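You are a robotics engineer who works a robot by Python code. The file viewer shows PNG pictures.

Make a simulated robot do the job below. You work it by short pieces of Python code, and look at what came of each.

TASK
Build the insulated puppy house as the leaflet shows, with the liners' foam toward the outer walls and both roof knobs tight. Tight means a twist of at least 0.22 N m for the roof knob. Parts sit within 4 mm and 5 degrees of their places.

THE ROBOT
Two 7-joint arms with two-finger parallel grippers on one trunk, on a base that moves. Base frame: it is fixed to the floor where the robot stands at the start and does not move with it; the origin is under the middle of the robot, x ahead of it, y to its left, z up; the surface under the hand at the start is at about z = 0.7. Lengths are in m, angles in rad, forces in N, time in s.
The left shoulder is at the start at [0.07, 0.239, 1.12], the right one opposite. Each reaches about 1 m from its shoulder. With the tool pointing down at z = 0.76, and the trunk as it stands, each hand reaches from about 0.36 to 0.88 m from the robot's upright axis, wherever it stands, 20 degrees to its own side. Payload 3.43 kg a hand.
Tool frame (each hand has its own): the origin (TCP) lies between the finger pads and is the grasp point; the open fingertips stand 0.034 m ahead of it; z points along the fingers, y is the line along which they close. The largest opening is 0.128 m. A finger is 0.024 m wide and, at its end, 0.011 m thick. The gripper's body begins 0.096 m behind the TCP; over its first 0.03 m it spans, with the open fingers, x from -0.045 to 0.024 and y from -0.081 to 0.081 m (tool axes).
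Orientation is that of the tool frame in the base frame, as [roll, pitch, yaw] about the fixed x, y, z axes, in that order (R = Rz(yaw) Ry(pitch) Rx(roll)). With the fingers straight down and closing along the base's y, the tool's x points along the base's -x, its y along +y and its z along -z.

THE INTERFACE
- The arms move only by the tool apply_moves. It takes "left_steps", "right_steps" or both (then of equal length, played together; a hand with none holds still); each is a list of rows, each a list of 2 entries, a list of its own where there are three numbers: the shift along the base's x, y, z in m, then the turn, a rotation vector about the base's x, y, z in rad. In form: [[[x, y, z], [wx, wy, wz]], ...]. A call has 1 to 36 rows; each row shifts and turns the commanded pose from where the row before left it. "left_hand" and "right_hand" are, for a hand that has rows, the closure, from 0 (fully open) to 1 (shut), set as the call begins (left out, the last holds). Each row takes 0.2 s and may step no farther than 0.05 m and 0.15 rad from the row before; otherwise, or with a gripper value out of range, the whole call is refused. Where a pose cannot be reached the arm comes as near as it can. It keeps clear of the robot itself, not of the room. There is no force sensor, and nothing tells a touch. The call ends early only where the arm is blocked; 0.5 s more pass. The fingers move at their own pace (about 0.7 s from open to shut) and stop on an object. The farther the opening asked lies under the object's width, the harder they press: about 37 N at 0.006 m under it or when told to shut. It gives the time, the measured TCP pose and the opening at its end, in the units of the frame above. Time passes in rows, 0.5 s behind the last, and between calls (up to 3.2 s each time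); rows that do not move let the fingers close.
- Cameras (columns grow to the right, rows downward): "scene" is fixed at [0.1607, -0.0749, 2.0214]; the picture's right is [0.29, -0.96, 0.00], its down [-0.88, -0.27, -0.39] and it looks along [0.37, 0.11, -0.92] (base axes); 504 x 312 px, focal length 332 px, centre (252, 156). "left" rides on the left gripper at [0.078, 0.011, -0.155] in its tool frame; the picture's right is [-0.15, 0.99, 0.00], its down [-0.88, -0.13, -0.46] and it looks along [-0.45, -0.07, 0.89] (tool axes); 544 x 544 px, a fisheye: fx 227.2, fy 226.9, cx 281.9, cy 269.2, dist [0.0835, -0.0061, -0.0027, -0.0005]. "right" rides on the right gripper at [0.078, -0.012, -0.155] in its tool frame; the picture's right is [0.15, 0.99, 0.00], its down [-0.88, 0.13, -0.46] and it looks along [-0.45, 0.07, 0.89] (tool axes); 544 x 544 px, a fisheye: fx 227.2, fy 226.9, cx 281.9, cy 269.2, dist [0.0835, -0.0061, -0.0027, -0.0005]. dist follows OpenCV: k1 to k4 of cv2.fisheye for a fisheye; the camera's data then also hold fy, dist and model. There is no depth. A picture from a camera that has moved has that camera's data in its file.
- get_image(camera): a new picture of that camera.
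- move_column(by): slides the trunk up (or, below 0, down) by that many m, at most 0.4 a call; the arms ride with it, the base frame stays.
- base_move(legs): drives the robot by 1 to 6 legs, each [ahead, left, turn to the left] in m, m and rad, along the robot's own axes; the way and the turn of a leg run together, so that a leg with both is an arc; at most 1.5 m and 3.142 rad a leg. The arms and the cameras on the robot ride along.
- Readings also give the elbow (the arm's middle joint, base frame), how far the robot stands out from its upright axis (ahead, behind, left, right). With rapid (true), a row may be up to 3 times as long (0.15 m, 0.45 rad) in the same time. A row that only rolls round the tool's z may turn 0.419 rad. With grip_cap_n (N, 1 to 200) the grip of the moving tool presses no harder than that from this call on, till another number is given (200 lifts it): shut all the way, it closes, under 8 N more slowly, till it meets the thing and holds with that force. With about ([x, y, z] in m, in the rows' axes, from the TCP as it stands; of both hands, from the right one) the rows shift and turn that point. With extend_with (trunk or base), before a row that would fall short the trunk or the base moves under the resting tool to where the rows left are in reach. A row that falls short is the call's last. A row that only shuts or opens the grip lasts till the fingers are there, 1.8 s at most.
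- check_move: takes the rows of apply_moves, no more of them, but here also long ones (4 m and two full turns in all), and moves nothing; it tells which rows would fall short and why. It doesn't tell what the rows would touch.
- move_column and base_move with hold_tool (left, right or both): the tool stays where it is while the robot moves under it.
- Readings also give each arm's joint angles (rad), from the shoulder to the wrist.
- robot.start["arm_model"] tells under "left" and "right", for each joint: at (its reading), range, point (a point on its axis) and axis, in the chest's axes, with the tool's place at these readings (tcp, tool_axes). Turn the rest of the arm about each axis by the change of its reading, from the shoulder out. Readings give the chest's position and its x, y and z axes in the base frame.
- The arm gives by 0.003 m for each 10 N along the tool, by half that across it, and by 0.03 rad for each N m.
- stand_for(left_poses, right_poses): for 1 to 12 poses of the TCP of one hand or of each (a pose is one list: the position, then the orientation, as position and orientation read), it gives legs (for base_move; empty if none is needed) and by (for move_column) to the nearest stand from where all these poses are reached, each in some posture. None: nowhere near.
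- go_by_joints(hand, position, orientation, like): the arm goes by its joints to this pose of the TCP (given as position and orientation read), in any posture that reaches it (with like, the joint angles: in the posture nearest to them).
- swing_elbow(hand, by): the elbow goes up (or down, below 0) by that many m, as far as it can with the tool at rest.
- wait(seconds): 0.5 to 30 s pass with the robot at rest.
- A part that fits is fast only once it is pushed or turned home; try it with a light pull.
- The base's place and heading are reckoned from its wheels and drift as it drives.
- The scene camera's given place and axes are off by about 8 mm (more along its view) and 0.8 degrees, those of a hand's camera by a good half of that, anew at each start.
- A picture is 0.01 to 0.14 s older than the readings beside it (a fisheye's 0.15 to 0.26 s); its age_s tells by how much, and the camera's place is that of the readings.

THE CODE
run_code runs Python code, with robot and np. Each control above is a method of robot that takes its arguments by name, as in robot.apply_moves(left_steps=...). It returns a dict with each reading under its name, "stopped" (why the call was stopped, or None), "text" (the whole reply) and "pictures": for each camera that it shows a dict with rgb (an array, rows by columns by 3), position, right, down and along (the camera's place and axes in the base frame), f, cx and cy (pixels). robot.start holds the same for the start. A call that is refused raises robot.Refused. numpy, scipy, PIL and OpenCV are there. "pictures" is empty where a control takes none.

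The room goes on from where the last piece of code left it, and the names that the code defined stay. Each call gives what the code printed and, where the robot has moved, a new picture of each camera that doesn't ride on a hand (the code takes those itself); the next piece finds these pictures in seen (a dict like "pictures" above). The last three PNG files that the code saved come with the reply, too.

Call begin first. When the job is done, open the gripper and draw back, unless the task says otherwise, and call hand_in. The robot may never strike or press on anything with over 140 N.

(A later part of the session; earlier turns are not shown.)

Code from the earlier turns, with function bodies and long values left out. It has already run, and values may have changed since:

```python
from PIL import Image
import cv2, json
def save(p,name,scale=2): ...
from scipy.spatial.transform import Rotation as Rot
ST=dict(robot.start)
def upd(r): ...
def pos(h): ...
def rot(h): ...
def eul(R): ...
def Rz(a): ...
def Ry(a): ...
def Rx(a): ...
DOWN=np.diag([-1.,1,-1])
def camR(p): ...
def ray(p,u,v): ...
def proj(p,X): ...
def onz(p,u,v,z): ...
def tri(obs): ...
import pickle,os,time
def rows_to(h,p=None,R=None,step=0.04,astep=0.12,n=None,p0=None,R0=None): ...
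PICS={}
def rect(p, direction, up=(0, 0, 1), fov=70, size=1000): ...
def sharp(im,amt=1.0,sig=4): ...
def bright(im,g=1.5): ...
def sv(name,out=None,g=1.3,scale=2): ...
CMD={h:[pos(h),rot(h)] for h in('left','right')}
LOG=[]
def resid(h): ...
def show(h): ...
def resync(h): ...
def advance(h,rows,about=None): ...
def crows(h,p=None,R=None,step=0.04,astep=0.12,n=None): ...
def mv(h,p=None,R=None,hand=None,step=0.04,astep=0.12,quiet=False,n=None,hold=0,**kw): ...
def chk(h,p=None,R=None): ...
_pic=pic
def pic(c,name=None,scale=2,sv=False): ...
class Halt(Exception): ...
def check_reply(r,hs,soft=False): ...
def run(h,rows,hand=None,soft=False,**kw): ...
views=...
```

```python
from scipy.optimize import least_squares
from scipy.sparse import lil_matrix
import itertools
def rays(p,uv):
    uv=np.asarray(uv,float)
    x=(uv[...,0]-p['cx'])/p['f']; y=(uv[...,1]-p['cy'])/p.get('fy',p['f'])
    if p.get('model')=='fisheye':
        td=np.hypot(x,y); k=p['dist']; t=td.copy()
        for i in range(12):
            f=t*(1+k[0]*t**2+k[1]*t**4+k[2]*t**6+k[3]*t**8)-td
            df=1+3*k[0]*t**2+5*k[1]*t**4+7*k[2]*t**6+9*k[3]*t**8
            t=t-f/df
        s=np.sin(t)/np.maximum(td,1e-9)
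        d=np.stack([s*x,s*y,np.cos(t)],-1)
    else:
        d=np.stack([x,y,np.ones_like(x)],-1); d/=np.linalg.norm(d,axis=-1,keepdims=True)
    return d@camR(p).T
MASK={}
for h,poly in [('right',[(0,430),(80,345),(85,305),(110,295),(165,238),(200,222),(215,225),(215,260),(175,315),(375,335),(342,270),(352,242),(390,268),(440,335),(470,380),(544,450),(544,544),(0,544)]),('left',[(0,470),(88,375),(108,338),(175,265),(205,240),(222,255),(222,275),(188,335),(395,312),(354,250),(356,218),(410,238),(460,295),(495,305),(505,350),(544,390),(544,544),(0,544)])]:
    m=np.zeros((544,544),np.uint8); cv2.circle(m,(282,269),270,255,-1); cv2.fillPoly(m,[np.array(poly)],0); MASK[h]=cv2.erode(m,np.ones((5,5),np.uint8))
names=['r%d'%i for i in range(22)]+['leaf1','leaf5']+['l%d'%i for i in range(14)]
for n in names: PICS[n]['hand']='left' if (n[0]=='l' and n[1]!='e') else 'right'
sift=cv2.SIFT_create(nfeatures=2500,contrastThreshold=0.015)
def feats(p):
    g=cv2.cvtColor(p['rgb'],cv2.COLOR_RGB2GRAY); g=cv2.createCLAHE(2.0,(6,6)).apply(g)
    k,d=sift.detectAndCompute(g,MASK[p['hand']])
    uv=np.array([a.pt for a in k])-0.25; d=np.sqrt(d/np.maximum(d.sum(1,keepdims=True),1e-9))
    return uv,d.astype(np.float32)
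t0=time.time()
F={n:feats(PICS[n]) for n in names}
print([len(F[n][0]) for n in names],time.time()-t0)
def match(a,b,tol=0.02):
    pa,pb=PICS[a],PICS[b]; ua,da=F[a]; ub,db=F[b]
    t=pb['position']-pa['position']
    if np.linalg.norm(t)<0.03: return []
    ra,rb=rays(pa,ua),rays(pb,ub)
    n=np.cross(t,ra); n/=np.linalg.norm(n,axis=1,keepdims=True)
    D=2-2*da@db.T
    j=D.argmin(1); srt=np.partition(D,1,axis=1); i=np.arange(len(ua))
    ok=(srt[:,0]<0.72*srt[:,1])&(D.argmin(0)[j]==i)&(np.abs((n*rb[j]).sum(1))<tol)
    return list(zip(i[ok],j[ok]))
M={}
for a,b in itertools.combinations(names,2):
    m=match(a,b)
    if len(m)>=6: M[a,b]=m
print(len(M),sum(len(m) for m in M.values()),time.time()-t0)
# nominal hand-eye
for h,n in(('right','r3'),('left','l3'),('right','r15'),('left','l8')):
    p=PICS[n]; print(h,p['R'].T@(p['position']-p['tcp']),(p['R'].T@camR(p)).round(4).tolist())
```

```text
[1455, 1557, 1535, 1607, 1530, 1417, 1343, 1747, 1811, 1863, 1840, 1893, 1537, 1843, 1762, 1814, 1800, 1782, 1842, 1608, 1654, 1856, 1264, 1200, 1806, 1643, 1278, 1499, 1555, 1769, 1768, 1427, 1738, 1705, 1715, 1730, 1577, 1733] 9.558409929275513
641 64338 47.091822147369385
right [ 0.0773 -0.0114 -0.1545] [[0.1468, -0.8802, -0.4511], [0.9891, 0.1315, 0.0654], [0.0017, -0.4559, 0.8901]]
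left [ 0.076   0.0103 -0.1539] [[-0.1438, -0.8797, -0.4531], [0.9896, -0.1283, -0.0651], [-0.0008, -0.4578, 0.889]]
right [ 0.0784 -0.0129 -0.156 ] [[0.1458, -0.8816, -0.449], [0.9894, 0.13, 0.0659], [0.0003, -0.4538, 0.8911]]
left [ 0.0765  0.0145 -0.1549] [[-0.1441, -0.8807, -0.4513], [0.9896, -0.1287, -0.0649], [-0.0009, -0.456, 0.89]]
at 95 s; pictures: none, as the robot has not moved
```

```python
import scipy.sparse as sp
from scipy.sparse.linalg import spsolve
def build_tracks(M,minlen=3):
    par={}
    def find(x):
        while par.setdefault(x,x)!=x:
            par[x]=par[par[x]]; x=par[x]
        return x
    for (a,b),m in M.items():
        for i,j in m: par[find((a,i))]=find((b,j))
    T={}
    for x in list(par): T.setdefault(find(x),[]).append(x)
    out=[]
    for t in T.values():
        d={}
        for n,i in t: d.setdefault(n,[]).append(i)
        t=[(n,v[0]) for n,v in d.items() if len(v)==1]
        if len(t)>=minlen: out.append(t)
    return out
tracks=build_tracks(M); print(len(tracks))
RAY={n:rays(PICS[n],F[n][0]) for n in names}
pts=[];obs=[]
for t in tracks:
    t=list(t)
    while len(t)>=3:
        C=np.array([PICS[n]['position'] for n,i in t]); d=np.array([RAY[n][i] for n,i in t])
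        Mx=np.eye(3)-d[:,:,None]*d[:,None,:]; A=Mx.sum(0)
        if np.linalg.eigvalsh(A)[0]<0.01: t=[];break
        X=np.linalg.solve(A,np.einsum('nij,nj->i',Mx,C)); v=X-C; v/=np.linalg.norm(v,axis=1,keepdims=True)
        e=np.linalg.norm(v-d,axis=1)
        if e.max()<0.03: break
        t.pop(e.argmax())
    if len(t)>=3 and np.linalg.norm(X-[0.6,0.2,0.8])<1.6:
        for n,i in t: obs.append((names.index(n),len(pts),*F[n][0][i]))
        pts.append(X)
pts=np.array(pts); obs=np.array(obs); print(pts.shape,obs.shape)
K=PICS['r0']
def projc(c):
    r=np.hypot(c[:,0],c[:,1]); t=np.arctan2(r,c[:,2]); k=K['dist']
    s=t*(1+k[0]*t**2+k[1]*t**4+k[2]*t**6+k[3]*t**8)/np.maximum(r,1e-9)
    return np.stack([K['cx']+K['f']*c[:,0]*s,K['cy']+K['fy']*c[:,1]*s],-1)
def orth(R): return Rot.from_matrix(R).as_matrix()
def BA(names,obs,pts,sp_=0.0007,sr=0.002,iters=10,he0=None):
    C0=np.array([PICS[n]['position'] for n in names]); R0=np.array([orth(camR(PICS[n])) for n in names]); hid=np.array([PICS[n]['hand']=='left' for n in names]).astype(int)
    vi=obs[:,0].astype(int); pi=obs[:,1].astype(int); uv=obs[:,2:]
    he=np.zeros((2,6)); dv=np.zeros((len(names),6)); X=pts.copy(); nv=len(names)
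    def res(he,dv,X):
        d=he[hid]+dv
        C=C0+np.einsum('nij,nj->ni',R0,d[:,:3]); R=R0@Rot.from_rotvec(d[:,3:]).as_matrix()
        return projc(np.einsum('nji,nj->ni',R[vi],X[pi]-C[vi]))-uv
    for it in range(iters):
        r=res(he,dv,X); e=np.linalg.norm(r,axis=1); sc=max(0.4,2.0/(it+1)); w=1/np.sqrt(1+(e/sc)**2)/0.4
        rows=[];cols=[];vals=[]; N=len(r); ar=np.arange(N)
        for k in range(6):
            d=dv.copy(); d[:,k]+=1e-6; J=(res(he,d,X)-r)/1e-6*w[:,None]
            for c in range(2):
                rows+= [2*ar+c,2*ar+c]; cols+=[hid[vi]*6+k,12+vi*6+k]; vals+=[J[:,c],J[:,c]]
        for k in range(3):
            Y=X.copy(); Y[:,k]+=1e-6; J=(res(he,dv,Y)-r)/1e-6*w[:,None]
            for c in range(2): rows.append(2*ar+c); cols.append(12+nv*6+pi*3+k); vals.append(J[:,c])
        J=sp.csr_matrix((np.concatenate(vals),(np.concatenate(rows),np.concatenate(cols))),shape=(2*N,12+nv*6+3*len(X)))
        pw=np.concatenate([np.tile([1/0.005]*3+[1/0.01]*3,2),np.tile([1/sp_]*3+[1/sr]*3,nv)])**2
        H=(J.T@J).tocsr(); g=J.T@(r*w[:,None]).ravel(); nc=12+nv*6
        Hcc=H[:nc,:nc].toarray()+np.diag(pw); gc=g[:nc]+pw*np.concatenate([he.ravel(),dv.ravel()])
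        Hcp=H[:nc,nc:]; Hpp=H[nc:,nc:].tobsr((3,3)); Hpp.sort_indices(); inv=np.linalg.inv(Hpp.data+np.eye(3)*1.0); Hi=sp.bsr_matrix((inv,Hpp.indices,Hpp.indptr),shape=Hpp.shape)
        S=Hcc-(Hcp@Hi@Hcp.T).toarray(); dc=-np.linalg.solve(S,gc-Hcp@(Hi@g[nc:])); dp=-(Hi@(g[nc:]+Hcp.T@dc))
        he+=dc[:12].reshape(2,6); dv+=dc[12:].reshape(nv,6); X+=dp.reshape(-1,3)
    e=np.linalg.norm(res(he,dv,X),axis=1)
    print('median err',np.median(e),'he',(he*1000).round(2),'sd',(np.sqrt(np.diag(np.linalg.inv(S))[:12])*1000).round(2),'dv rms',(dv.std(0)*1000).round(2))
    return he,dv,X,e
t0=time.time(); he,dv,X,e=BA(names,obs,pts); print(time.time()-t0)
print((dv*1000).round(1))
h_,b_=np.histogram(X[:,2],bins=np.arange(0.68,0.78,0.002)); print(list(zip(b_.round(3),h_)))
```

```text
3791
(2725, 3) (15877, 4)
median err 0.25196455520868616 he [[  0.45  -1.2    3.76  -8.74   6.56  -6.74]
 [ -1.02   0.88  10.69  -2.11 -12.01   1.33]] sd [0.17 0.39 0.54 0.45 0.51 0.58 0.21 0.39 0.62 0.56 0.59 0.7 ] dv rms [0.94 0.73 0.85 3.02 4.7  8.35]
2.6772427558898926
[[  0.8   0.1   0.1  -0.9  -2.5   0.5]
 [  0.9  -0.7   0.7  -4.3  -1.9  -4.3]
 [  0.9  -0.5   1.2   5.1  -5.5  -1.3]
 [  0.5   0.4   0.4   6.6  -3.9   3.2]
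 [ -1.6  -0.2  -1.3   9.2   8.1   4.4]
 [ -0.4   0.3   0.7  -2.8   3.2   4.1]
 [  1.1   0.7  -0.    0.5  -1.5   1.3]
 [ -0.1  -0.6  -0.3  -3.4   0.2   2.5]
 [ -0.5  -1.2  -1.5  -1.2  -3.4   2.1]
 [ -0.9  -0.7  -1.1  -3.9  -5.2   1.5]
 [  0.4   0.4   1.1  -0.6   0.2  -0.8]
 [ -0.5   0.4   1.9  -2.4   6.1 -16. ]
 [ -2.   -0.9  -0.9  -0.    5.2 -20.7]
 [  0.9  -0.7  -0.2   1.1   2.3   3.4]
 [  0.3   0.1  -0.5  -0.9  -1.    4.5]
 [  0.1   0.6   0.2   4.8   5.7   5. ]
 [ -2.6   1.2   0.9  -4.3  11.2 -15.8]
 [  0.7  -0.1  -0.4  -0.5  -0.1  -3.7]
 [  1.1   0.   -1.2  -0.5  -8.8  14. ]
 [  1.2   0.9  -0.8  -0.8  -2.    0.4]
 [ -0.1   0.6   0.7   0.3   0.8   2.4]
 [  1.1   0.6  -0.1  -2.4  -4.5   8. ]
 [  0.    0.2  -0.3   0.   -1.1   3.5]
 [ -1.3  -0.9   0.9   1.   -1.4   1.7]
 [  0.5   0.3   0.8   0.9   1.3  -0.1]
 [ -0.4   1.6   1.7   4.7  -0.3  -1.8]
 [  0.5  -0.1  -0.2  -0.6   1.3  -3.2]
 [ -0.8  -0.2  -0.5   1.5   1.   -1.8]
 [ -0.3  -0.1  -0.4  -3.4   3.9  -7.1]
 [ -0.3  -0.   -0.5   0.3   0.3  -2.3]
 [ -0.7   1.9   1.4  -1.9  11.  -17.2]
 [  0.1  -1.3  -1.   -1.   -2.   -1.3]
 [ -1.3  -0.5  -0.2  -1.   -0.9  -1.1]
 [ -0.4  -0.2  -1.    3.   -5.8  16.4]
 [  0.4  -0.1   0.6  -0.3   1.1  -3. ]
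 [  1.7  -1.5  -0.5  -3.4 -12.4  25.1]
 [  0.9  -0.3  -0.3  -2.2   1.4  -0.8]
 [  0.2   0.5   0.4   3.4  -0.3  -1.9]]
[(np.float64(0.68), np.int64(0)), (np.float64(0.682), np.int64(0)), (np.float64(0.684), np.int64(3)), (np.float64(0.686), np.int64(5)), (np.float64(0.688), np.int64(4)), (np.float64(0.69), np.int64(3)), (np.float64(0.692), np.int64(8)), (np.float64(0.694), np.int64(11)), (np.float64(0.696), np.int64(13)), (np.float64(0.698), np.int64(13)), (np.float64(0.7), np.int64(13)), (np.float64(0.702), np.int64(8)), (np.float64(0.704), np.int64(17)), (np.float64(0.706), np.int64(17)), (np.float64(0.708), np.int64(9)), (np.float64(0.71), np.int64(15)), (np.float64(0.712), np.int64(18)), (np.float64(0.714), np.int64(30)), (np.float64(0.716), np.int64(55)), (np.float64(0.718), np.int64(63)), (np.float64(0.72), np.int64(53)), (np.float64(0.722), np.int64(140)), (np.float64(0.724), np.int64(63)), (np.float64(0.726), np.int64(45)), (np.float64(0.728), np.int64(27)), (np.float64(0.73), np.int64(29)), (np.float64(0.732), np.int64(17)), (np.float64(0.734), np.int64(23)), (np.float64(0.736), np.int64(16)), (np.float64(0.738), np.int64(17)), (np.float64(0.74), np.int64(24)), (np.float64(0.742), np.int64(54)), (np.float64(0.744), np.int64(53)), (np.float64(0.746), np.int64(25)), (np.float64(0.748), np.int64(20)), (np.float64(0.75), np.int64(19)), (np.float64(0.752), np.int64(33)), (np.float64(0.754), np.int64(17)), (np.float64(0.756), np.int64(14)), (np.float64(0.758), np.int64(17)), (np.float64(0.76), np.int64(2)), (np.float64(0.762), np.int64(9)), (np.float64(0.764), np.int64(9)), (np.float64(0.766), np.int64(7)), (np.float64(0.768), np.int64(10)), (np.float64(0.77), np.int64(6)), (np.float64(0.772), np.int64(7)), (np.float64(0.774), np.int64(6)), (np.float64(0.776), np.int64(2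))]
at 95 s; pictures: none, as the robot has not moved
```

```python
for i,n in enumerate(names):
    p=PICS[n]; print(n,p['age_s'],round(dv[i,5]*1000,1),end=' | ')
def relrot(a,b):
    ua,da=feats(a); ub,db=feats(b); D=2-2*da@db.T; j=D.argmin(1); ok=(np.linalg.norm(ua-ub[j],axis=1)<10)&(D.min(1)<0.1)
    ra=rays(a,ua[ok])@camR(a); rb=rays(b,ub[j][ok])@camR(b)
    R,_=Rot.align_vectors(ra,rb); return (R.as_rotvec()*1000).round(1),ok.sum(),(Rot.from_matrix(orth(camR(a)).T@orth(camR(b))).as_rotvec()*1000).round(1)
print()
for yaw in (30,90,30):
    mv('left',[0.6,0.6,1.14],Rz(yaw)@DOWN,hold=2); a=pic('left','a'); upd(robot.wait(seconds=1.0)); b=pic('left','b'); show('left'); print(a['age_s'],b['age_s'],relrot(a,b))
    if yaw==30: PICS.setdefault('t30',b); print('vs first',relrot(PICS['t30'],b))
```

```text
r0 0.233 0.5 | r1 0.216 -4.3 | r2 0.216 -1.3 | r3 0.216 3.2 | r4 0.232 4.4 | r5 0.215 4.1 | r6 0.215 1.3 | r7 0.231 2.5 | r8 0.231 2.1 | r9 0.231 1.5 | r10 0.23 -0.8 | r11 0.213 -16.0 | r12 0.213 -20.7 | r13 0.229 3.4 | r14 0.212 4.5 | r15 0.229 5.0 | r16 0.212 -15.8 | r17 0.211 -3.7 | r18 0.228 14.0 | r19 0.21 0.4 | r20 0.227 2.4 | r21 0.226 8.0 | leaf1 0.218 3.5 | leaf5 0.217 1.7 | l0 0.23 -0.1 | l1 0.247 -1.8 | l2 0.253 -3.2 | l3 0.229 -1.8 | l4 0.229 -7.1 | l5 0.228 -2.3 | l6 0.228 -17.2 | l7 0.228 -1.3 | l8 0.227 -1.1 | l9 0.227 16.4 | l10 0.243 -3.0 | l11 0.259 25.1 | l12 0.258 -0.8 | l13 0.241 -1.9 | 
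left pos [0.5998 0.599  1.1431] err mm [-0.2 -1.   3.1] deg [ 0.3  -0.22  0.23] grip 0.128 q [1.85, 1.17, -1.67, 1.33, 1.63, -1.74, 0.7]
left pos [0.6001 0.5991 1.1428] err mm [ 0.1 -0.9  2.8] deg [ 0.3  -0.22  0.34] grip 0.128 q [1.84, 1.17, -1.67, 1.33, 1.63, -1.74, 0.7]
0.258 0.257 (array([ 0.6, -0.2, -2.2]), np.int64(1055), array([ 0.4,  0.3, -1. ]))
vs first (array([-0., -0.,  0.]), np.int64(1815), array([0., 0., 0.]))
left pos [0.6007 0.5998 1.1411] err mm [ 0.7 -0.2  1.1] deg [0.34 0.21 0.16] grip 0.128 q [1.86, 1.16, -1.7, 1.32, 1.64, -1.73, 1.73]
left pos [0.6007 0.5997 1.1411] err mm [ 0.7 -0.3  1.1] deg [0.34 0.21 0.1 ] grip 0.128 q [1.86, 1.16, -1.7, 1.32, 1.64, -1.73, 1.73]
0.257 0.257 (array([ -0.8,  13.6, -31.1]), np.int64(859), array([-0. , -1.4,  2.2]))
left pos [0.6002 0.5989 1.1421] err mm [ 0.2 -1.1  2.1] deg [ 0.17 -0.1   0.11] grip 0.128 q [1.85, 1.16, -1.68, 1.33, 1.64, -1.74, 0.69]
left pos [0.6002 0.5989 1.1422] err mm [ 0.2 -1.1  2.2] deg [ 0.17 -0.1   0.34] grip 0.128 q [1.85, 1.16, -1.68, 1.33, 1.64, -1.74, 0.69]
0.256 0.256 (array([  0.3, -12.1,  27.9]), np.int64(910), array([-0. ,  1.2, -2.2]))
vs first (array([ 2.2, -2.7, -0.1]), np.int64(974), array([ 2.6, -3. , -0.8]))
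at 105 s; pictures: scene
```

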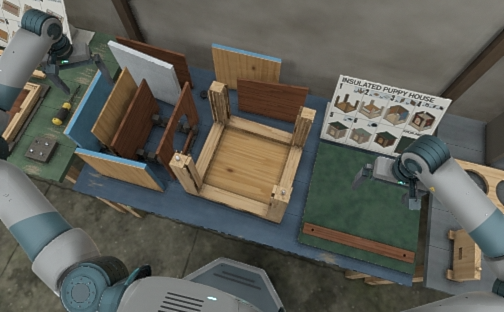

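```python
import datetime; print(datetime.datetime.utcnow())
def wait(t=0.6): return upd(robot.wait(seconds=t))
_pic2=pic
def pic(c,name=None,w=0.6):
    if w: wait(w)
    return _pic2(c,name)
views=[([0.62,0.45,1.13],Rx(-30)),([0.65,0.30,1.13],Rx(-35)@Rz(-60)),([0.70,0.15,1.13],Ry(-35)@Rz(-120)),([0.72,0.2,1.13],Ry(-40)@Rz(-175)),([0.62,0.1,1.13],Rx(-25)@Rz(-170)),([0.55,0.2,1.13],Ry(15)@Rz(-90)),([0.62,0.2,1.13],Rx(15)@Ry(-20)),([0.70,0.1,1.13],Ry(-45)),([0.70,0.1,1.13],Rx(-30)@Rz(80)),([0.70,0.3,1.13],Ry(-35)@Rz(90)),([0.60,0.45,1.15],Rz(0))]
for i,(pp,R) in enumerate(views):
    try: r=mv('left',pp,R@DOWN)
    except Halt: pass
    p=pic('left','L%d'%(i))
mv('left',[0.5,0.55,1.17],DOWN)
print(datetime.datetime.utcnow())
```

```text
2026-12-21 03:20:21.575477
left pos [0.6195 0.4484 1.1332] err mm [-0.5 -1.6  3.2] deg [ 0.06 -0.34  0.21] grip 0.128 q [1.68, 1.13, -1.55, 1.36, 2.1, -1.56, 0.27]
left pos [0.6505 0.2976 1.1324] err mm [ 0.5 -2.4  2.4] deg [-0.11  0.04  0.31] grip 0.128 q [1.58, 0.96, -1.43, 1.49, 2.09, -1.41, -0.52]
left pos [0.6997 0.1489 1.1322] err mm [-0.3 -1.1  2.2] deg [ 0.05  0.49 -0.03] grip 0.128 q [1.77, 0.62, -1.67, 1.91, 1.14, -1.37, -0.75]
left pos [0.7189 0.1999 1.1309] err mm [-1.1 -0.1  0.9] deg [-0.22  0.49  0.17] grip 0.128 q [1.85, 0.71, -1.84, 1.92, 1.06, -1.2, -1.7]
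left pos [0.6189 0.0976 1.132 ] err mm [-1.1 -2.4  2. ] deg [-0.19  0.41  0.1 ] grip 0.128 q [1.75, 0.66, -1.62, 1.73, 1.94, -1.23, -1.94]
left pos [0.5479 0.2013 1.132 ] err mm [-2.1  1.3  2. ] deg [-0.06  0.16  0.07] grip 0.128 q [2.0, 0.64, -1.96, 1.75, 2.11, -1.54, -0.57]
left pos [0.6193 0.2002 1.133 ] err mm [-0.7  0.2  3. ] deg [-0.1  -0.35  0.17] grip 0.128 q [2.18, 0.52, -2.17, 1.99, 1.53, -1.3, 1.34]
left pos [0.6978 0.0995 1.1332] err mm [-2.2 -0.5  3.2] deg [0.1  0.25 0.37] grip 0.128 q [2.04, 0.44, -2.1, 1.99, 0.99, -1.13, 1.76]
left pos [0.6984 0.1009 1.1313] err mm [-1.6  0.9  1.3] deg [ 0.21 -0.08  0.17] grip 0.128 q [1.79, 0.57, -1.76, 1.42, 2.13, -1.16, 2.14]
left pos [0.6993 0.3011 1.1325] err mm [-0.7  1.1  2.5] deg [-0.    0.02  0.05] grip 0.128 q [2.06, 0.88, -2.09, 1.93, 1.24, -1.03, 2.74]
left pos [0.5999 0.4517 1.1524] err mm [-0.1  1.7  2.4] deg [-0.15  0.17  0.21] grip 0.128 q [2.15, 1.02, -2.1, 1.62, 1.86, -1.54, 0.52]
left pos [0.4985 0.5512 1.1714] err mm [-1.5  1.2  1.4] deg [ 0.03 -0.11  0.26] grip 0.128 q [2.32, 1.33, -2.1, 1.76, 1.77, -1.73, 0.4]
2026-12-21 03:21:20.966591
at 145 s; pictures: scene
```

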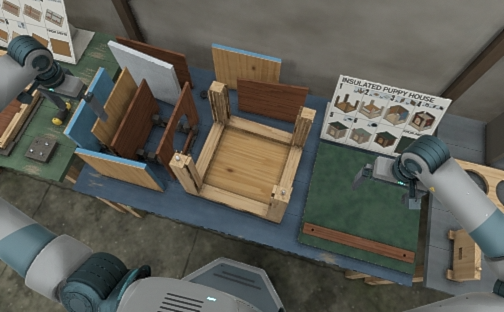

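```python
views=[([0.62,-0.15,1.13],Rx(30)),([0.65,-0.0,1.13],Rx(35)@Rz(-60)),([0.70,0.1,1.13],Ry(-35)@Rz(-120)),([0.72,0.1,1.13],Ry(-40)@Rz(-175)),([0.62,0.1,1.13],Rx(25)@Rz(-200)),([0.70,0.0,1.13],Ry(-35)@Rz(-260)),([0.55,0.0,1.13],Ry(15)@Rz(-170)),([0.55,0.0,1.13],Rx(-15)@Rz(-90)),([0.62,0.0,1.13],Rx(-15)@Ry(-20)),([0.70,0.1,1.13],Ry(-45)),([0.55,-0.3,1.13],Rz(-30))]
for i,(pp,R) in enumerate(views):
    try: r=mv('right',pp,R@DOWN)
    except Halt: pass
    p=pic('right','R%d'%(i))
mv('right',[0.5,-0.4,1.17],DOWN)
old=[n for i,n in enumerate(names) if abs(dv[i,5])<0.0035 and np.abs(dv[i,3:]).max()<0.0045]
names=old+['L%d'%i for i in range(11)]+['R%d'%i for i in range(11)]
print(names)
for n in names:
    if n not in F: F[n]=feats(PICS[n])
M2={}
for a,b in itertools.combinations(names,2):
    if (a,b) in M: M2[a,b]=M[a,b]; continue
    if a in old and b in old: continue
    m=match(a,b,0.025)
    if len(m)>=6: M2[a,b]=m
def make_obs(names,M):
    tracks=build_tracks(M); RAY={n:rays(PICS[n],F[n][0]) for n in names}
    pts=[];obs=[]
    for t in tracks:
        t=list(t)
        while len(t)>=3:
            C=np.array([PICS[n]['position'] for n,i in t]); d=np.array([RAY[n][i] for n,i in t])
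            Mx=np.eye(3)-d[:,:,None]*d[:,None,:]; A=Mx.sum(0)
            if np.linalg.eigvalsh(A)[0]<0.01: t=[];break
            X=np.linalg.solve(A,np.einsum('nij,nj->i',Mx,C)); v=X-C; v/=np.linalg.norm(v,axis=1,keepdims=True)
            e=np.linalg.norm(v-d,axis=1)
            if e.max()<0.035: break
            t.pop(e.argmax())
        if len(t)>=3 and np.linalg.norm(X-[0.6,0.2,0.8])<1.6:
            for n,i in t: obs.append((names.index(n),len(pts),*F[n][0][i]))
            pts.append(X)
    return np.array(obs),np.array(pts)
obs,pts=make_obs(names,M2)
he,dv,X,e=BA(names,obs,pts,0.0007,0.0015)
for i,n in enumerate(names): print(n,(dv[i]*1000).round(1))
```

```text
right pos [ 0.6198 -0.1497  1.1307] err mm [-0.2  0.3  0.7] deg [-0.17  0.34  0.09] grip 0.128 q [1.61, 0.78, -1.46, 1.72, -1.21, 1.29, -2.22]
right pos [0.6524 0.001  1.1305] err mm [2.4 1.  0.5] deg [-0.06  0.4   0.16] grip 0.128 q [1.66, 0.5, -1.57, 1.58, -1.18, 1.09, -1.09]
right pos [0.7007 0.1022 1.1315] err mm [0.7 2.2 1.5] deg [0.27 0.15 0.36] grip 0.128 q [1.93, 0.03, -1.9, 1.54, -1.83, 1.23, 0.56]
right pos [0.7213 0.1011 1.1322] err mm [1.3 1.1 2.2] deg [0.18 0.13 0.41] grip 0.128 q [1.85, 0.04, -1.83, 1.54, -2.0, 1.3, 1.52]
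right pos [0.6205 0.1017 1.132 ] err mm [0.5 1.7 2. ] deg [ 0.01 -0.07 -0.14] grip 0.128 q [1.66, 0.25, -1.5, 1.53, -1.36, 1.25, 1.63]
right pos [ 0.7001 -0.0001  1.131 ] err mm [ 0.1 -0.1  1. ] deg [-0.04 -0.23 -0.19] grip 0.128 q [1.81, 0.28, -1.74, 1.74, -1.98, 1.38, 2.93]
right pos [ 0.5513 -0.0004  1.1327] err mm [ 1.3 -0.4  2.7] deg [ 0.39 -0.26  0.05] grip 0.128 q [1.74, 0.26, -1.57, 1.56, -1.16, 1.68, 1.15]
right pos [0.5509 0.0015 1.1318] err mm [0.9 1.5 1.8] deg [ 0.33 -0.09 -0.02] grip 0.128 q [1.87, 0.15, -1.71, 1.66, -1.32, 1.71, -0.1]
right pos [0.6211 0.001  1.1319] err mm [1.1 1.  1.9] deg [-0.24  0.31 -0.21] grip 0.128 q [1.87, 0.16, -1.74, 1.7, -1.65, 1.65, -1.67]
right pos [0.6995 0.1012 1.1303] err mm [-0.5  1.2  0.3] deg [-0.02  0.25 -0.29] grip 0.128 q [1.81, 0.06, -1.79, 1.65, -2.14, 1.4, -1.43]
right pos [ 0.55   -0.3006  1.131 ] err mm [ 0.  -0.6  1. ] deg [-0.09  0.25  0.06] grip 0.128 q [1.86, 0.94, -1.68, 1.94, -1.37, 1.63, -1.62]
right pos [ 0.5009 -0.3986  1.1708] err mm [0.9 1.4 0.8] deg [-0.03  0.34 -0.09] grip 0.128 q [1.91, 1.18, -1.6, 1.99, -1.34, 1.77, -2.3]
['r0', 'r6', 'r7', 'r8', 'r10', 'r13', 'r19', 'r20', 'leaf1', 'leaf5', 'l0', 'l2', 'l3', 'l5', 'l7', 'l8', 'l10', 'l12', 'l13', 'L0', 'L1', 'L2', 'L3', 'L4', 'L5', 'L6', 'L7', 'L8', 'L9', 'L10', 'R0', 'R1', 'R2', 'R3', 'R4', 'R5', 'R6', 'R7', 'R8', 'R9', 'R10']
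median err 0.2567845222182147 he [[  1.13   0.17   1.52  -9.12   4.8   -3.07]
 [ -0.86   2.28   8.01  -2.22 -11.82   0.34]] sd [0.19 0.22 0.33 0.37 0.4  0.48 0.18 0.23 0.34 0.36 0.39 0.49] dv rms [0.72 0.59 0.71 1.28 1.11 1.08]
r0 [ 0.9  0.2  0.  -0.6 -1.2 -1.3]
r6 [ 0.8  0.6 -0.4  0.8 -0.2 -0.7]
r7 [-0.1 -0.8 -0.5 -3.1  1.8  0.9]
r8 [-0.5 -1.3 -1.7 -0.8 -1.8  0.5]
r10 [-0.3 -0.4  0.6  0.4  1.9 -2.6]
r13 [-0.3 -0.5 -0.1  1.2  2.4  1.1]
r19 [ 0.1  0.9 -1.1  0.1 -1.  -2.1]
r20 [-1.1  0.1  0.2  1.2  1.3  0.1]
leaf1 [ 0.3  0.7  0.1 -1.  -0.5  0.9]
leaf5 [-1.1  0.1  1.2 -0.1 -1.2 -1. ]
l0 [0.1 0.3 1.2 0.7 0.4 1.5]
l2 [-0.3  0.3  0.3  0.2  1.  -1.4]
l3 [-1.3 -0.4 -0.1  2.   0.1 -0.3]
l5 [-0.5  0.3 -0.6 -0.1 -0.2 -0.8]
l7 [-0.1 -1.1 -0.8 -0.7 -2.3  0.6]
l8 [-1.4 -0.2  0.1 -1.2 -2.2  1. ]
l10 [ 0.3 -0.5  0.5  0.1  0.8 -0.5]
l12 [ 1.1  0.1 -0.3 -1.7  0.8  0.9]
l13 [-0.1 -0.2  0.1  3.7 -0.6 -0.7]
L0 [-0.3  1.  -0.2  0.2  0.7  0.1]
L1 [-0.2 -0.2 -1.1 -1.7  0.5  0.5]
L2 [-0.3  0.8  0.2 -1.6  0.5  0.2]
L3 [ 0.5  0.   0.9  0.3 -1.4 -0. ]
L4 [-0.3 -0.2  0.6 -2.1  1.   0.5]
L5 [-1.2 -1.2  0.3 -1.2  0.4 -1.6]
L6 [-0.   0.  -0.2  0.8 -0.3 -1.7]
L7 [ 1.2 -0.5 -0.7  0.2 -0.1  1.3]
L8 [ 1.6  0.4  0.2  1.3 -0.6 -0.4]
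L9 [ 0.2  0.8  0.  -0.6 -0.   0.4]
L10 [ 0.9  0.5 -0.3  1.4  1.1  0.3]
R0 [-0.5  0.2  0.7  0.6 -1.4  1.9]
R1 [ 0.1  0.3  0.9 -1.3 -0.6 -0.7]
R2 [ 0.6  1.   0.  -0.4  0.9  0.1]
R3 [ 1.   0.5  0.2  1.9 -0.6 -0.2]
R4 [ 0.4 -0.8 -0.3 -0.7  0.6 -0.3]
R5 [-1.1 -0.8 -1.8  0.9 -0.   1. ]
R6 [ 0.5 -0.5 -0.4 -1.7  0.5 -0.3]
R7 [-0.  -0.3  0.3 -0.5  1.7  2.2]
R8 [-0.4  0.6  1.6  0.6 -0.8  0.8]
R9 [-0.4  0.2  0.1  1.6 -1.3 -1.5]
R10 [ 1.  -0.2  0.4  0.6 -0.2  1.2]
at 182 s; pictures: scene
```

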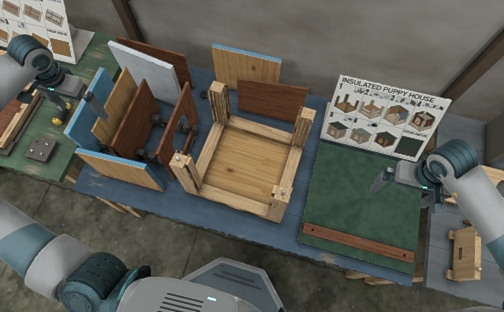

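```python
HE={'right':he[0].copy(),'left':he[1].copy()}
def corr(p,d):
    q=dict(p); R0=orth(camR(p)); q['position']=p['position']+R0@d[:3]; R=R0@Rot.from_rotvec(d[3:]).as_matrix()
    q['right'],q['down'],q['along']=R.T; return q
V={}
for i,n in enumerate(names): V[n]=corr(PICS[n],HE[PICS[n]['hand']]+dv[i])
MOUNT={}
for h in('left','right'):
    ns=[n for n in names if PICS[n]['hand']==h]
    t=np.array([PICS[n]['R'].T@(PICS[n]['position']-PICS[n]['tcp']) for n in ns])
    Rr=Rot.from_matrix([PICS[n]['R'].T@orth(camR(PICS[n])) for n in ns])
    print(h,t.mean(0),t.std(0),(Rr*Rr.mean().inv()).as_rotvec().std(0))
    Rm=Rr.mean().as_matrix(); MOUNT[h]=(t.mean(0)+Rm@HE[h][:3],Rm@Rot.from_rotvec(HE[h][3:]).as_matrix())
    print(MOUNT[h])
def tool_from_cam(q,h):
    R=camR(q)@MOUNT[h][1].T; return q['position']-R@MOUNT[h][0],R
for n in names:
    p=PICS[n]
    if 'cmd' in p:
        t,R=tool_from_cam(V[n],p['hand'])
        print(n,'true-cmd',((t-p['cmd'][0])*1000).round(1),(Rot.from_matrix(R@p['cmd'][1].T).as_rotvec()*1000).round(1),'true-meas',((t-p['tcp'])*1000).round(1),(Rot.from_matrix(R@p['R'].T).as_rotvec()*1000).round(1))
MAP=dict(X=X.copy(),obs=obs.copy(),names=list(names),e=e.copy())
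def ortho(p,z,x0,x1,y0,y1,res=0.0005):
    # top view: up=+x, left=+y
    xs=np.arange(x1,x0,-res); ys=np.arange(y1,y0,-res)
    G=np.stack([*np.meshgrid(xs,ys,indexing='ij'),np.full((len(xs),len(ys)),z)],-1)
    uv=proj(p,G).astype(np.float32)
    return cv2.remap(p['rgb'],uv[...,0],uv[...,1],cv2.INTER_CUBIC)
def tile(ims,nc):
    h=max(i.shape[0] for i in ims); w=max(i.shape[1] for i in ims); nr=-(-len(ims)//nc)
    o=np.zeros((nr*h,nc*w,3),np.uint8)
    for k,i in enumerate(ims): o[k//nc*h:k//nc*h+i.shape[0],k%nc*w:k%nc*w+i.shape[1]]=i
    return o
def put(im,name): Image.fromarray(im).save(name+'.png')
# rough corners
for nm,o in dict(FLtop=[('r19',319,158),('l12',801,135)],BLtop=[('l12',332,196),('r19',787,258)]).items():
    print(nm,tri([(V[n],u/2-.25,v/2-.25) for n,u,v in o]))
```

```text
left [ 0.0771  0.0112 -0.1548] [0.0013 0.0015 0.001 ] [0.0016 0.0013 0.0012]
(array([ 0.0716,  0.0095, -0.1487]), array([[-0.1516, -0.8795, -0.4511],
       [ 0.9884, -0.13  , -0.0787],
       [ 0.0106, -0.4578,  0.889 ]]))
right [ 0.0774 -0.0114 -0.1549] [0.0011 0.0008 0.0009] [0.0017 0.0018 0.0012]
(array([ 0.0767, -0.0102, -0.1536]), array([[ 0.1515, -0.876 , -0.4579],
       [ 0.9884,  0.1329,  0.0729],
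       [-0.003 , -0.4636,  0.886 ]]))
r19 true-cmd [ 0.4 -0.3  1.2] [-0.7  3.   0.2] true-meas [ 0.2 -1.1  0.6] [ 0.3  2.4 -0.1]
r20 true-cmd [0.7 1.6 1.4] [-0.4  2.  -2.2] true-meas [-0.6  0.5 -0.4] [ 0.6  1.4 -0.4]
l0 true-cmd [-0.2 -2.6  0.9] [-1.8  2.3 -0.5] true-meas [ 2.4 -0.4 -0.6] [-1.2  1.3  0.1]
l2 true-cmd [-1.3 -3.4  2.6] [3.8 1.3 1.1] true-meas [-0.2 -1.4  0.9] [-0.7  2.8  1.9]
l3 true-cmd [-2.3 -3.8  1.8] [ 2.2 -4.2 -0.8] true-meas [-0.9 -1.6 -0.9] [ 0.4 -0.9  2.4]
l5 true-cmd [-0.3 -2.5  2.8] [-4.4  0.9 -0.9] true-meas [ 0.7 -0.7  0. ] [0.6 0.3 0.9]
l7 true-cmd [ 0.2 -3.3  2.3] [1.2 4.8 1.1] true-meas [ 1.7 -1.3  0.4] [ 1.9 -0.2 -1.4]
l8 true-cmd [ 1.1 -4.6  2.3] [-0.1  6.2  3.5] true-meas [-0.3 -2.   0. ] [ 0.6  1.3 -0.1]
l10 true-cmd [ 0.4 -2.3  2. ] [ 5.4 -6.1 -0.6] true-meas [ 1.4 -1.7 -0.7] [ 1.8  0.9 -1.2]
l12 true-cmd [-1.2 -3.9  1.8] [1.6 5.4 0. ] true-meas [-1.5 -1.8  1.3] [-0.4  0.8  1.2]
l13 true-cmd [-2.1 -4.5  1.4] [-1.9  1.7 -0.1] true-meas [-0.7 -3.6  0.8] [-3.9  0.1  1.2]
L0 true-cmd [ 1.  -1.9  2.1] [ 0.4 -4.7  4.7] true-meas [ 1.2 -0.3 -0.9] [-0.6 -0.7  1.1]
L1 true-cmd [ 0.  -2.4  1.9] [-4.2  1.3  4. ] true-meas [-0.4 -0.1 -0.4] [-1.2 -2.7  1.7]
L2 true-cmd [-1.  -1.5  1.9] [-1.9  8.8 -1.3] true-meas [-0.6 -0.5 -0.2] [-1.  -0.7 -0.7]
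L3 true-cmd [-0.7 -1.4  1.6] [-3.7  9.3  4.4] true-meas [-0.5 -2.5 -0.4] [ 0.1  0.7 -0.6]
L4 true-cmd [-0.8 -1.5  3. ] [-2.2  7.7  1. ] true-meas [0.1 0.7 0.9] [ 1.   0.6 -0.7]
L5 true-cmd [-1.2 -0.8  1.8] [-0.4  1.9  0.2] true-meas [ 0.9 -2.  -0.1] [-0.4 -0.9 -0. ]
L6 true-cmd [-0.6 -1.3  2.2] [-0.9 -3.7  1.4] true-meas [-0.  -1.4 -0.4] [ 0.6  0.5 -0.6]
L7 true-cmd [-2.  -1.6  2.4] [0.2 3.5 1.3] true-meas [-0.3 -1.2 -1.1] [-1.6 -0.9 -3.1]
L8 true-cmd [-2.1  0.1  1.9] [ 2.1 -3.1  0.9] true-meas [-0.4 -0.5  0.5] [-0.1  0.6 -2.5]
L9 true-cmd [-2.6 -1.1  2.3] [ 0.7 -1.8  0.7] true-meas [ 0.1 -0.7 -0.3] [ 0.7 -2.1  0.9]
L10 true-cmd [-0.5 -0.2  1.6] [-1.5  1.9  2.6] true-meas [-0.1 -1.4 -0.8] [ 1.1 -1.1 -1. ]
R0 true-cmd [1.1 0.3 0.9] [-2.2  4.8  0.4] true-meas [ 1.4 -0.   0.1] [-0.2 -0.2 -1.2]
R1 true-cmd [0.8 1.2 1.5] [-1.3  4.2  2.5] true-meas [-1.5  0.   1.2] [ 0.  -1.5 -0.8]
R2 true-cmd [-0.1 -0.1  1.9] [3.4 1.6 5.6] true-meas [-0.5 -2.1  0.3] [ 1.3 -0.1 -0.1]
R3 true-cmd [0.2 0.3 0.5] [4.  1.2 5.5] true-meas [-1.2 -0.7 -1.6] [ 2.4 -0.9 -1.3]
R4 true-cmd [0.6 0.8 1.3] [ 0.3  0.4 -1.7] true-meas [ 0.2 -0.7 -0.7] [0.1 1.6 0.8]
R5 true-cmd [0.3 0.7 0.7] [-3.6 -3.6 -3.4] true-meas [ 0.3  0.5 -0.1] [ 0.2 -0.1 -1. ]
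R6 true-cmd [1.  1.  1.8] [ 6.  -3.7  1.1] true-meas [-0.4  1.4 -0.8] [-0.5 -1.1  0.2]
R7 true-cmd [0.4 0.5 1.2] [ 4.8  0.5 -1.2] true-meas [-0.5 -1.3 -0.8] [-1.   2.1  1.2]
R8 true-cmd [0.9 0.6 1.3] [-6.5  5.1 -4.5] true-meas [-0.4 -0.1 -0.8] [-1.4 -1.1  0.4]
R9 true-cmd [ 0.4 -0.2 -0.4] [ 0.4  2.2 -2.4] true-meas [ 0.9 -1.4 -0.5] [ 0.  -2.2 -0.3]
R10 true-cmd [ 1.3 -0.   0.7] [-1.4  4.1  0.1] true-meas [0.8 0.8 0.2] [ 0.2 -0.3 -0.9]
FLtop (array([0.4904, 0.2766, 1.0209]), [[0.4, 0.0], [0.4, -0.0]])
BLtop (array([0.7726, 0.2627, 0.9914]), [[0.6, -0.1], [0.6, 0.1]])
at 182 s; pictures: none, as the robot has not moved
```

```python
def visible(p,X):
    uv=proj(p,X); u,v=int(round(uv[0])),int(round(uv[1]))
    return 0<=u<544 and 0<=v<544 and MASK[p['hand']][v,u]>0
def best(X,k=6,VV=None):
    VV=VV or V
    c=[(np.linalg.norm(p['position']-X)/max(0.05,((p['position']-X)[2]/np.linalg.norm(p['position']-X)))**0.7,n) for n,p in VV.items() if all(visible(p,np.array(X)+d) for d in ([.03,.03,0],[-.03,.03,0],[.03,-.03,0],[-.03,-.03,0]))]
    return [n for _,n in sorted(c)[:k]]
def lab(im,t):
    im=np.ascontiguousarray(im); cv2.putText(im,t,(4,16),cv2.FONT_HERSHEY_SIMPLEX,0.55,(255,255,0),1,cv2.LINE_AA); return im
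ims=[]
for c in [(0.468,0.255,1.021),(0.468,-0.07,1.021),(0.795,0.255,0.991),(0.795,-0.07,0.991)]:
    for n in best(np.array(c),4):
        ims.append(lab(ortho(V[n],c[2],c[0]-.05,c[0]+.05,c[1]-.05,c[1]+.05,0.0003),n))
put(tile(ims,4),'v1')
```

```text
at 182 s; pictures: v1.png
```

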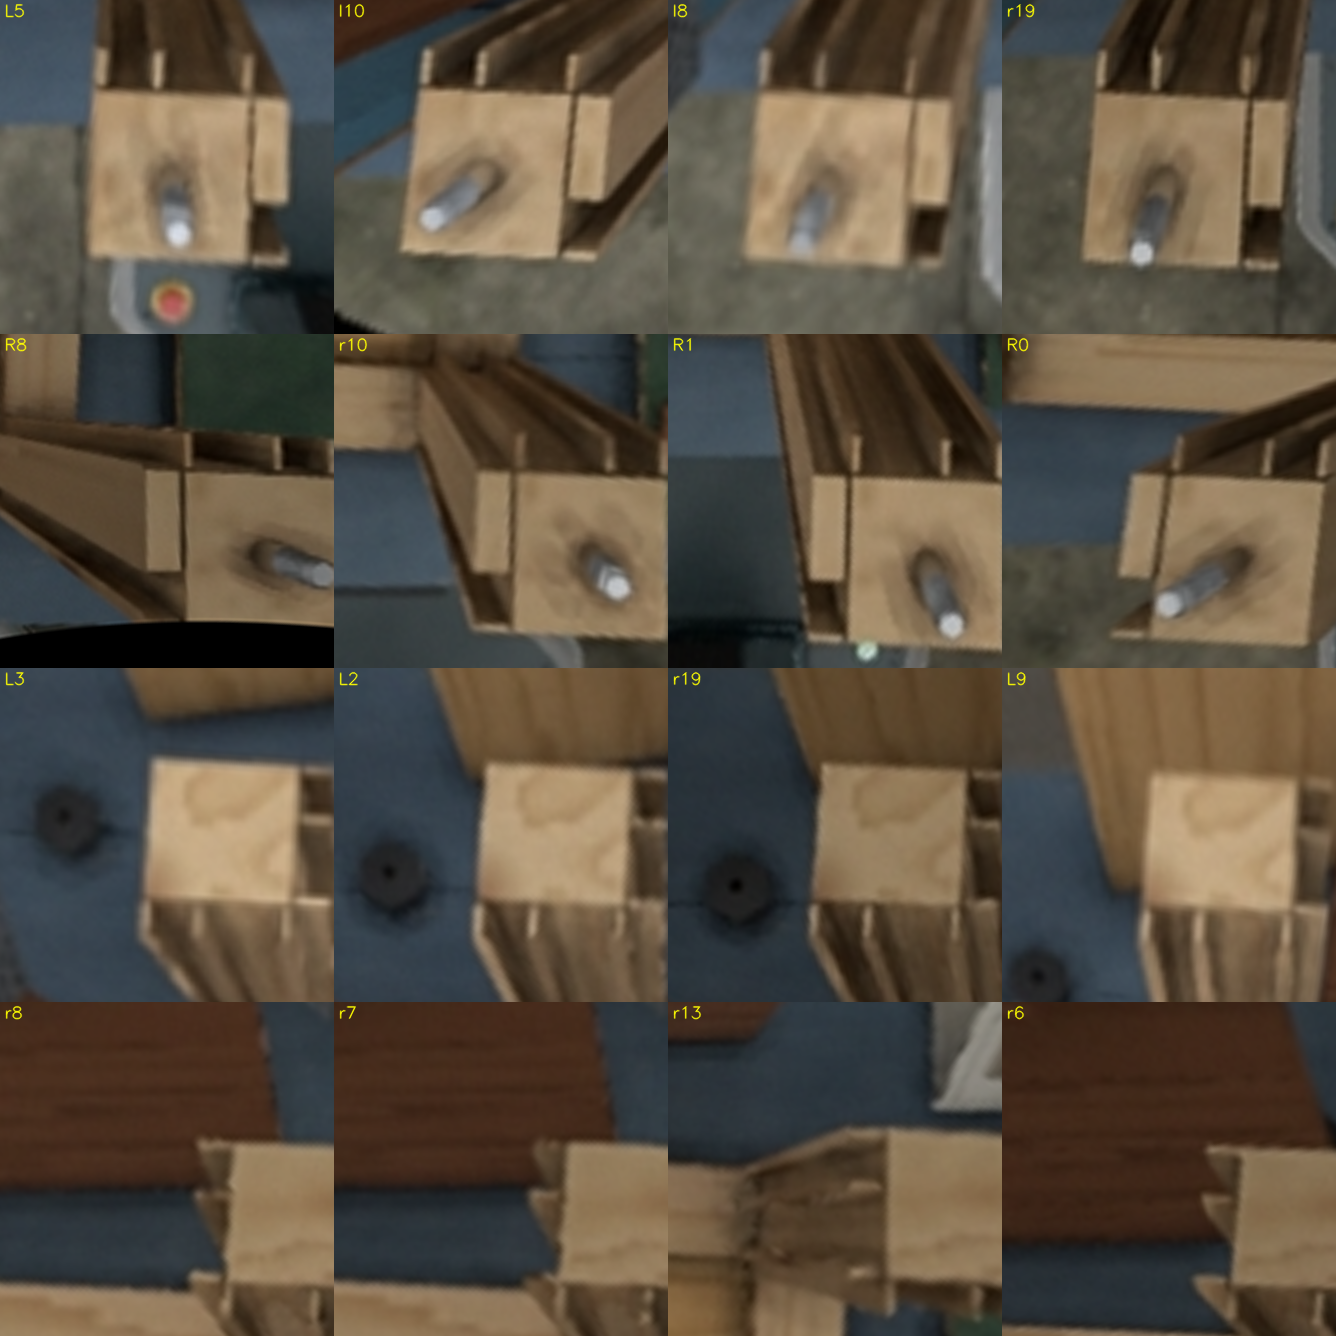

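```python
def T2(*o):
    X_,e_=tri([(V[n],u/2-.25,v/2-.25) for n,u,v in o]); return X_,np.abs(e_).max()
for nm,o in {
'foam a near':[('l2',437,437),('l7',647,111)],'foam a far':[('l2',440,463),('l7',648,85)],'foam b near':[('l2',831,442),('l7',217,164)],'foam bot a':[('l2',489,340),('l7',608,212)],
'floor far':[('l2',673,341),('l7',390,220),('l12',445,633)],'floor near':[('l7',484,616),('l12',785,591)],
'side far':[('l2',587,340),('l7',485,210),('l12',440,542)],
'door far':[('l2',323,417),('l7',775,165),('l12',348,325)],'door near':[('l7',786,481),('l12',805,256),('r19',347,70)],
'linerL far':[('l2',820,322),('l7',269,273)],
'linerN a':[('l7',735,620),('l12',858,295)],
'wallFar a':[('l2',492,523),('l7',608,8)],
'linerB a':[('l12',152,367),('r19',1008,281)],'linerB b':[('r19',903,560),('l2',224,620)],
'wallB a':[('r19',855,393),('r6',897,498),('l2',265,524)],'wallB b':[('r6',632,484),('l2',92,576)],
'knobL':[('l12',358,354),('r19',804,228),('l7',655,129)],
}.items(): print(nm,*T2(*o))
for n in ['R10','R7','r0']: sv(n,g=1.4)
```

```text
foam a near [0.8146 0.4263 0.9944] 0.7
foam a far [0.8324 0.4235 0.9962] 0.2
foam b near [0.8519 0.7022 1.0034] 0.3
foam bot a [0.8091 0.4289 0.7208] 0.3
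floor far [0.7681 0.5828 1.0155] 0.8
floor near [0.5076 0.5734 1.0325] 1.4
side far [0.7775 0.5369 0.9447] 0.3
door far [0.7817 0.3485 0.9917] 0.7
door near [0.5182 0.3417 1.007 ] 32.8
linerL far [0.7863 0.7373 0.9092] 0.5
linerN a [0.4309 0.3728 0.9774] 0.3
wallFar a [0.9384 0.4268 0.9221] 0.2
linerB a [0.983  0.3234 0.9755] 0.3
linerB b [1.0117 0.0484 0.9421] 0.7
wallB a [0.8893 0.1927 0.9335] 2.1
wallB b [ 0.892  -0.089   0.9763] 1.9
knobL [0.9026 0.3643 0.7289] 0.1
at 182 s; pictures: R10.png, R7.png, r0.png
```

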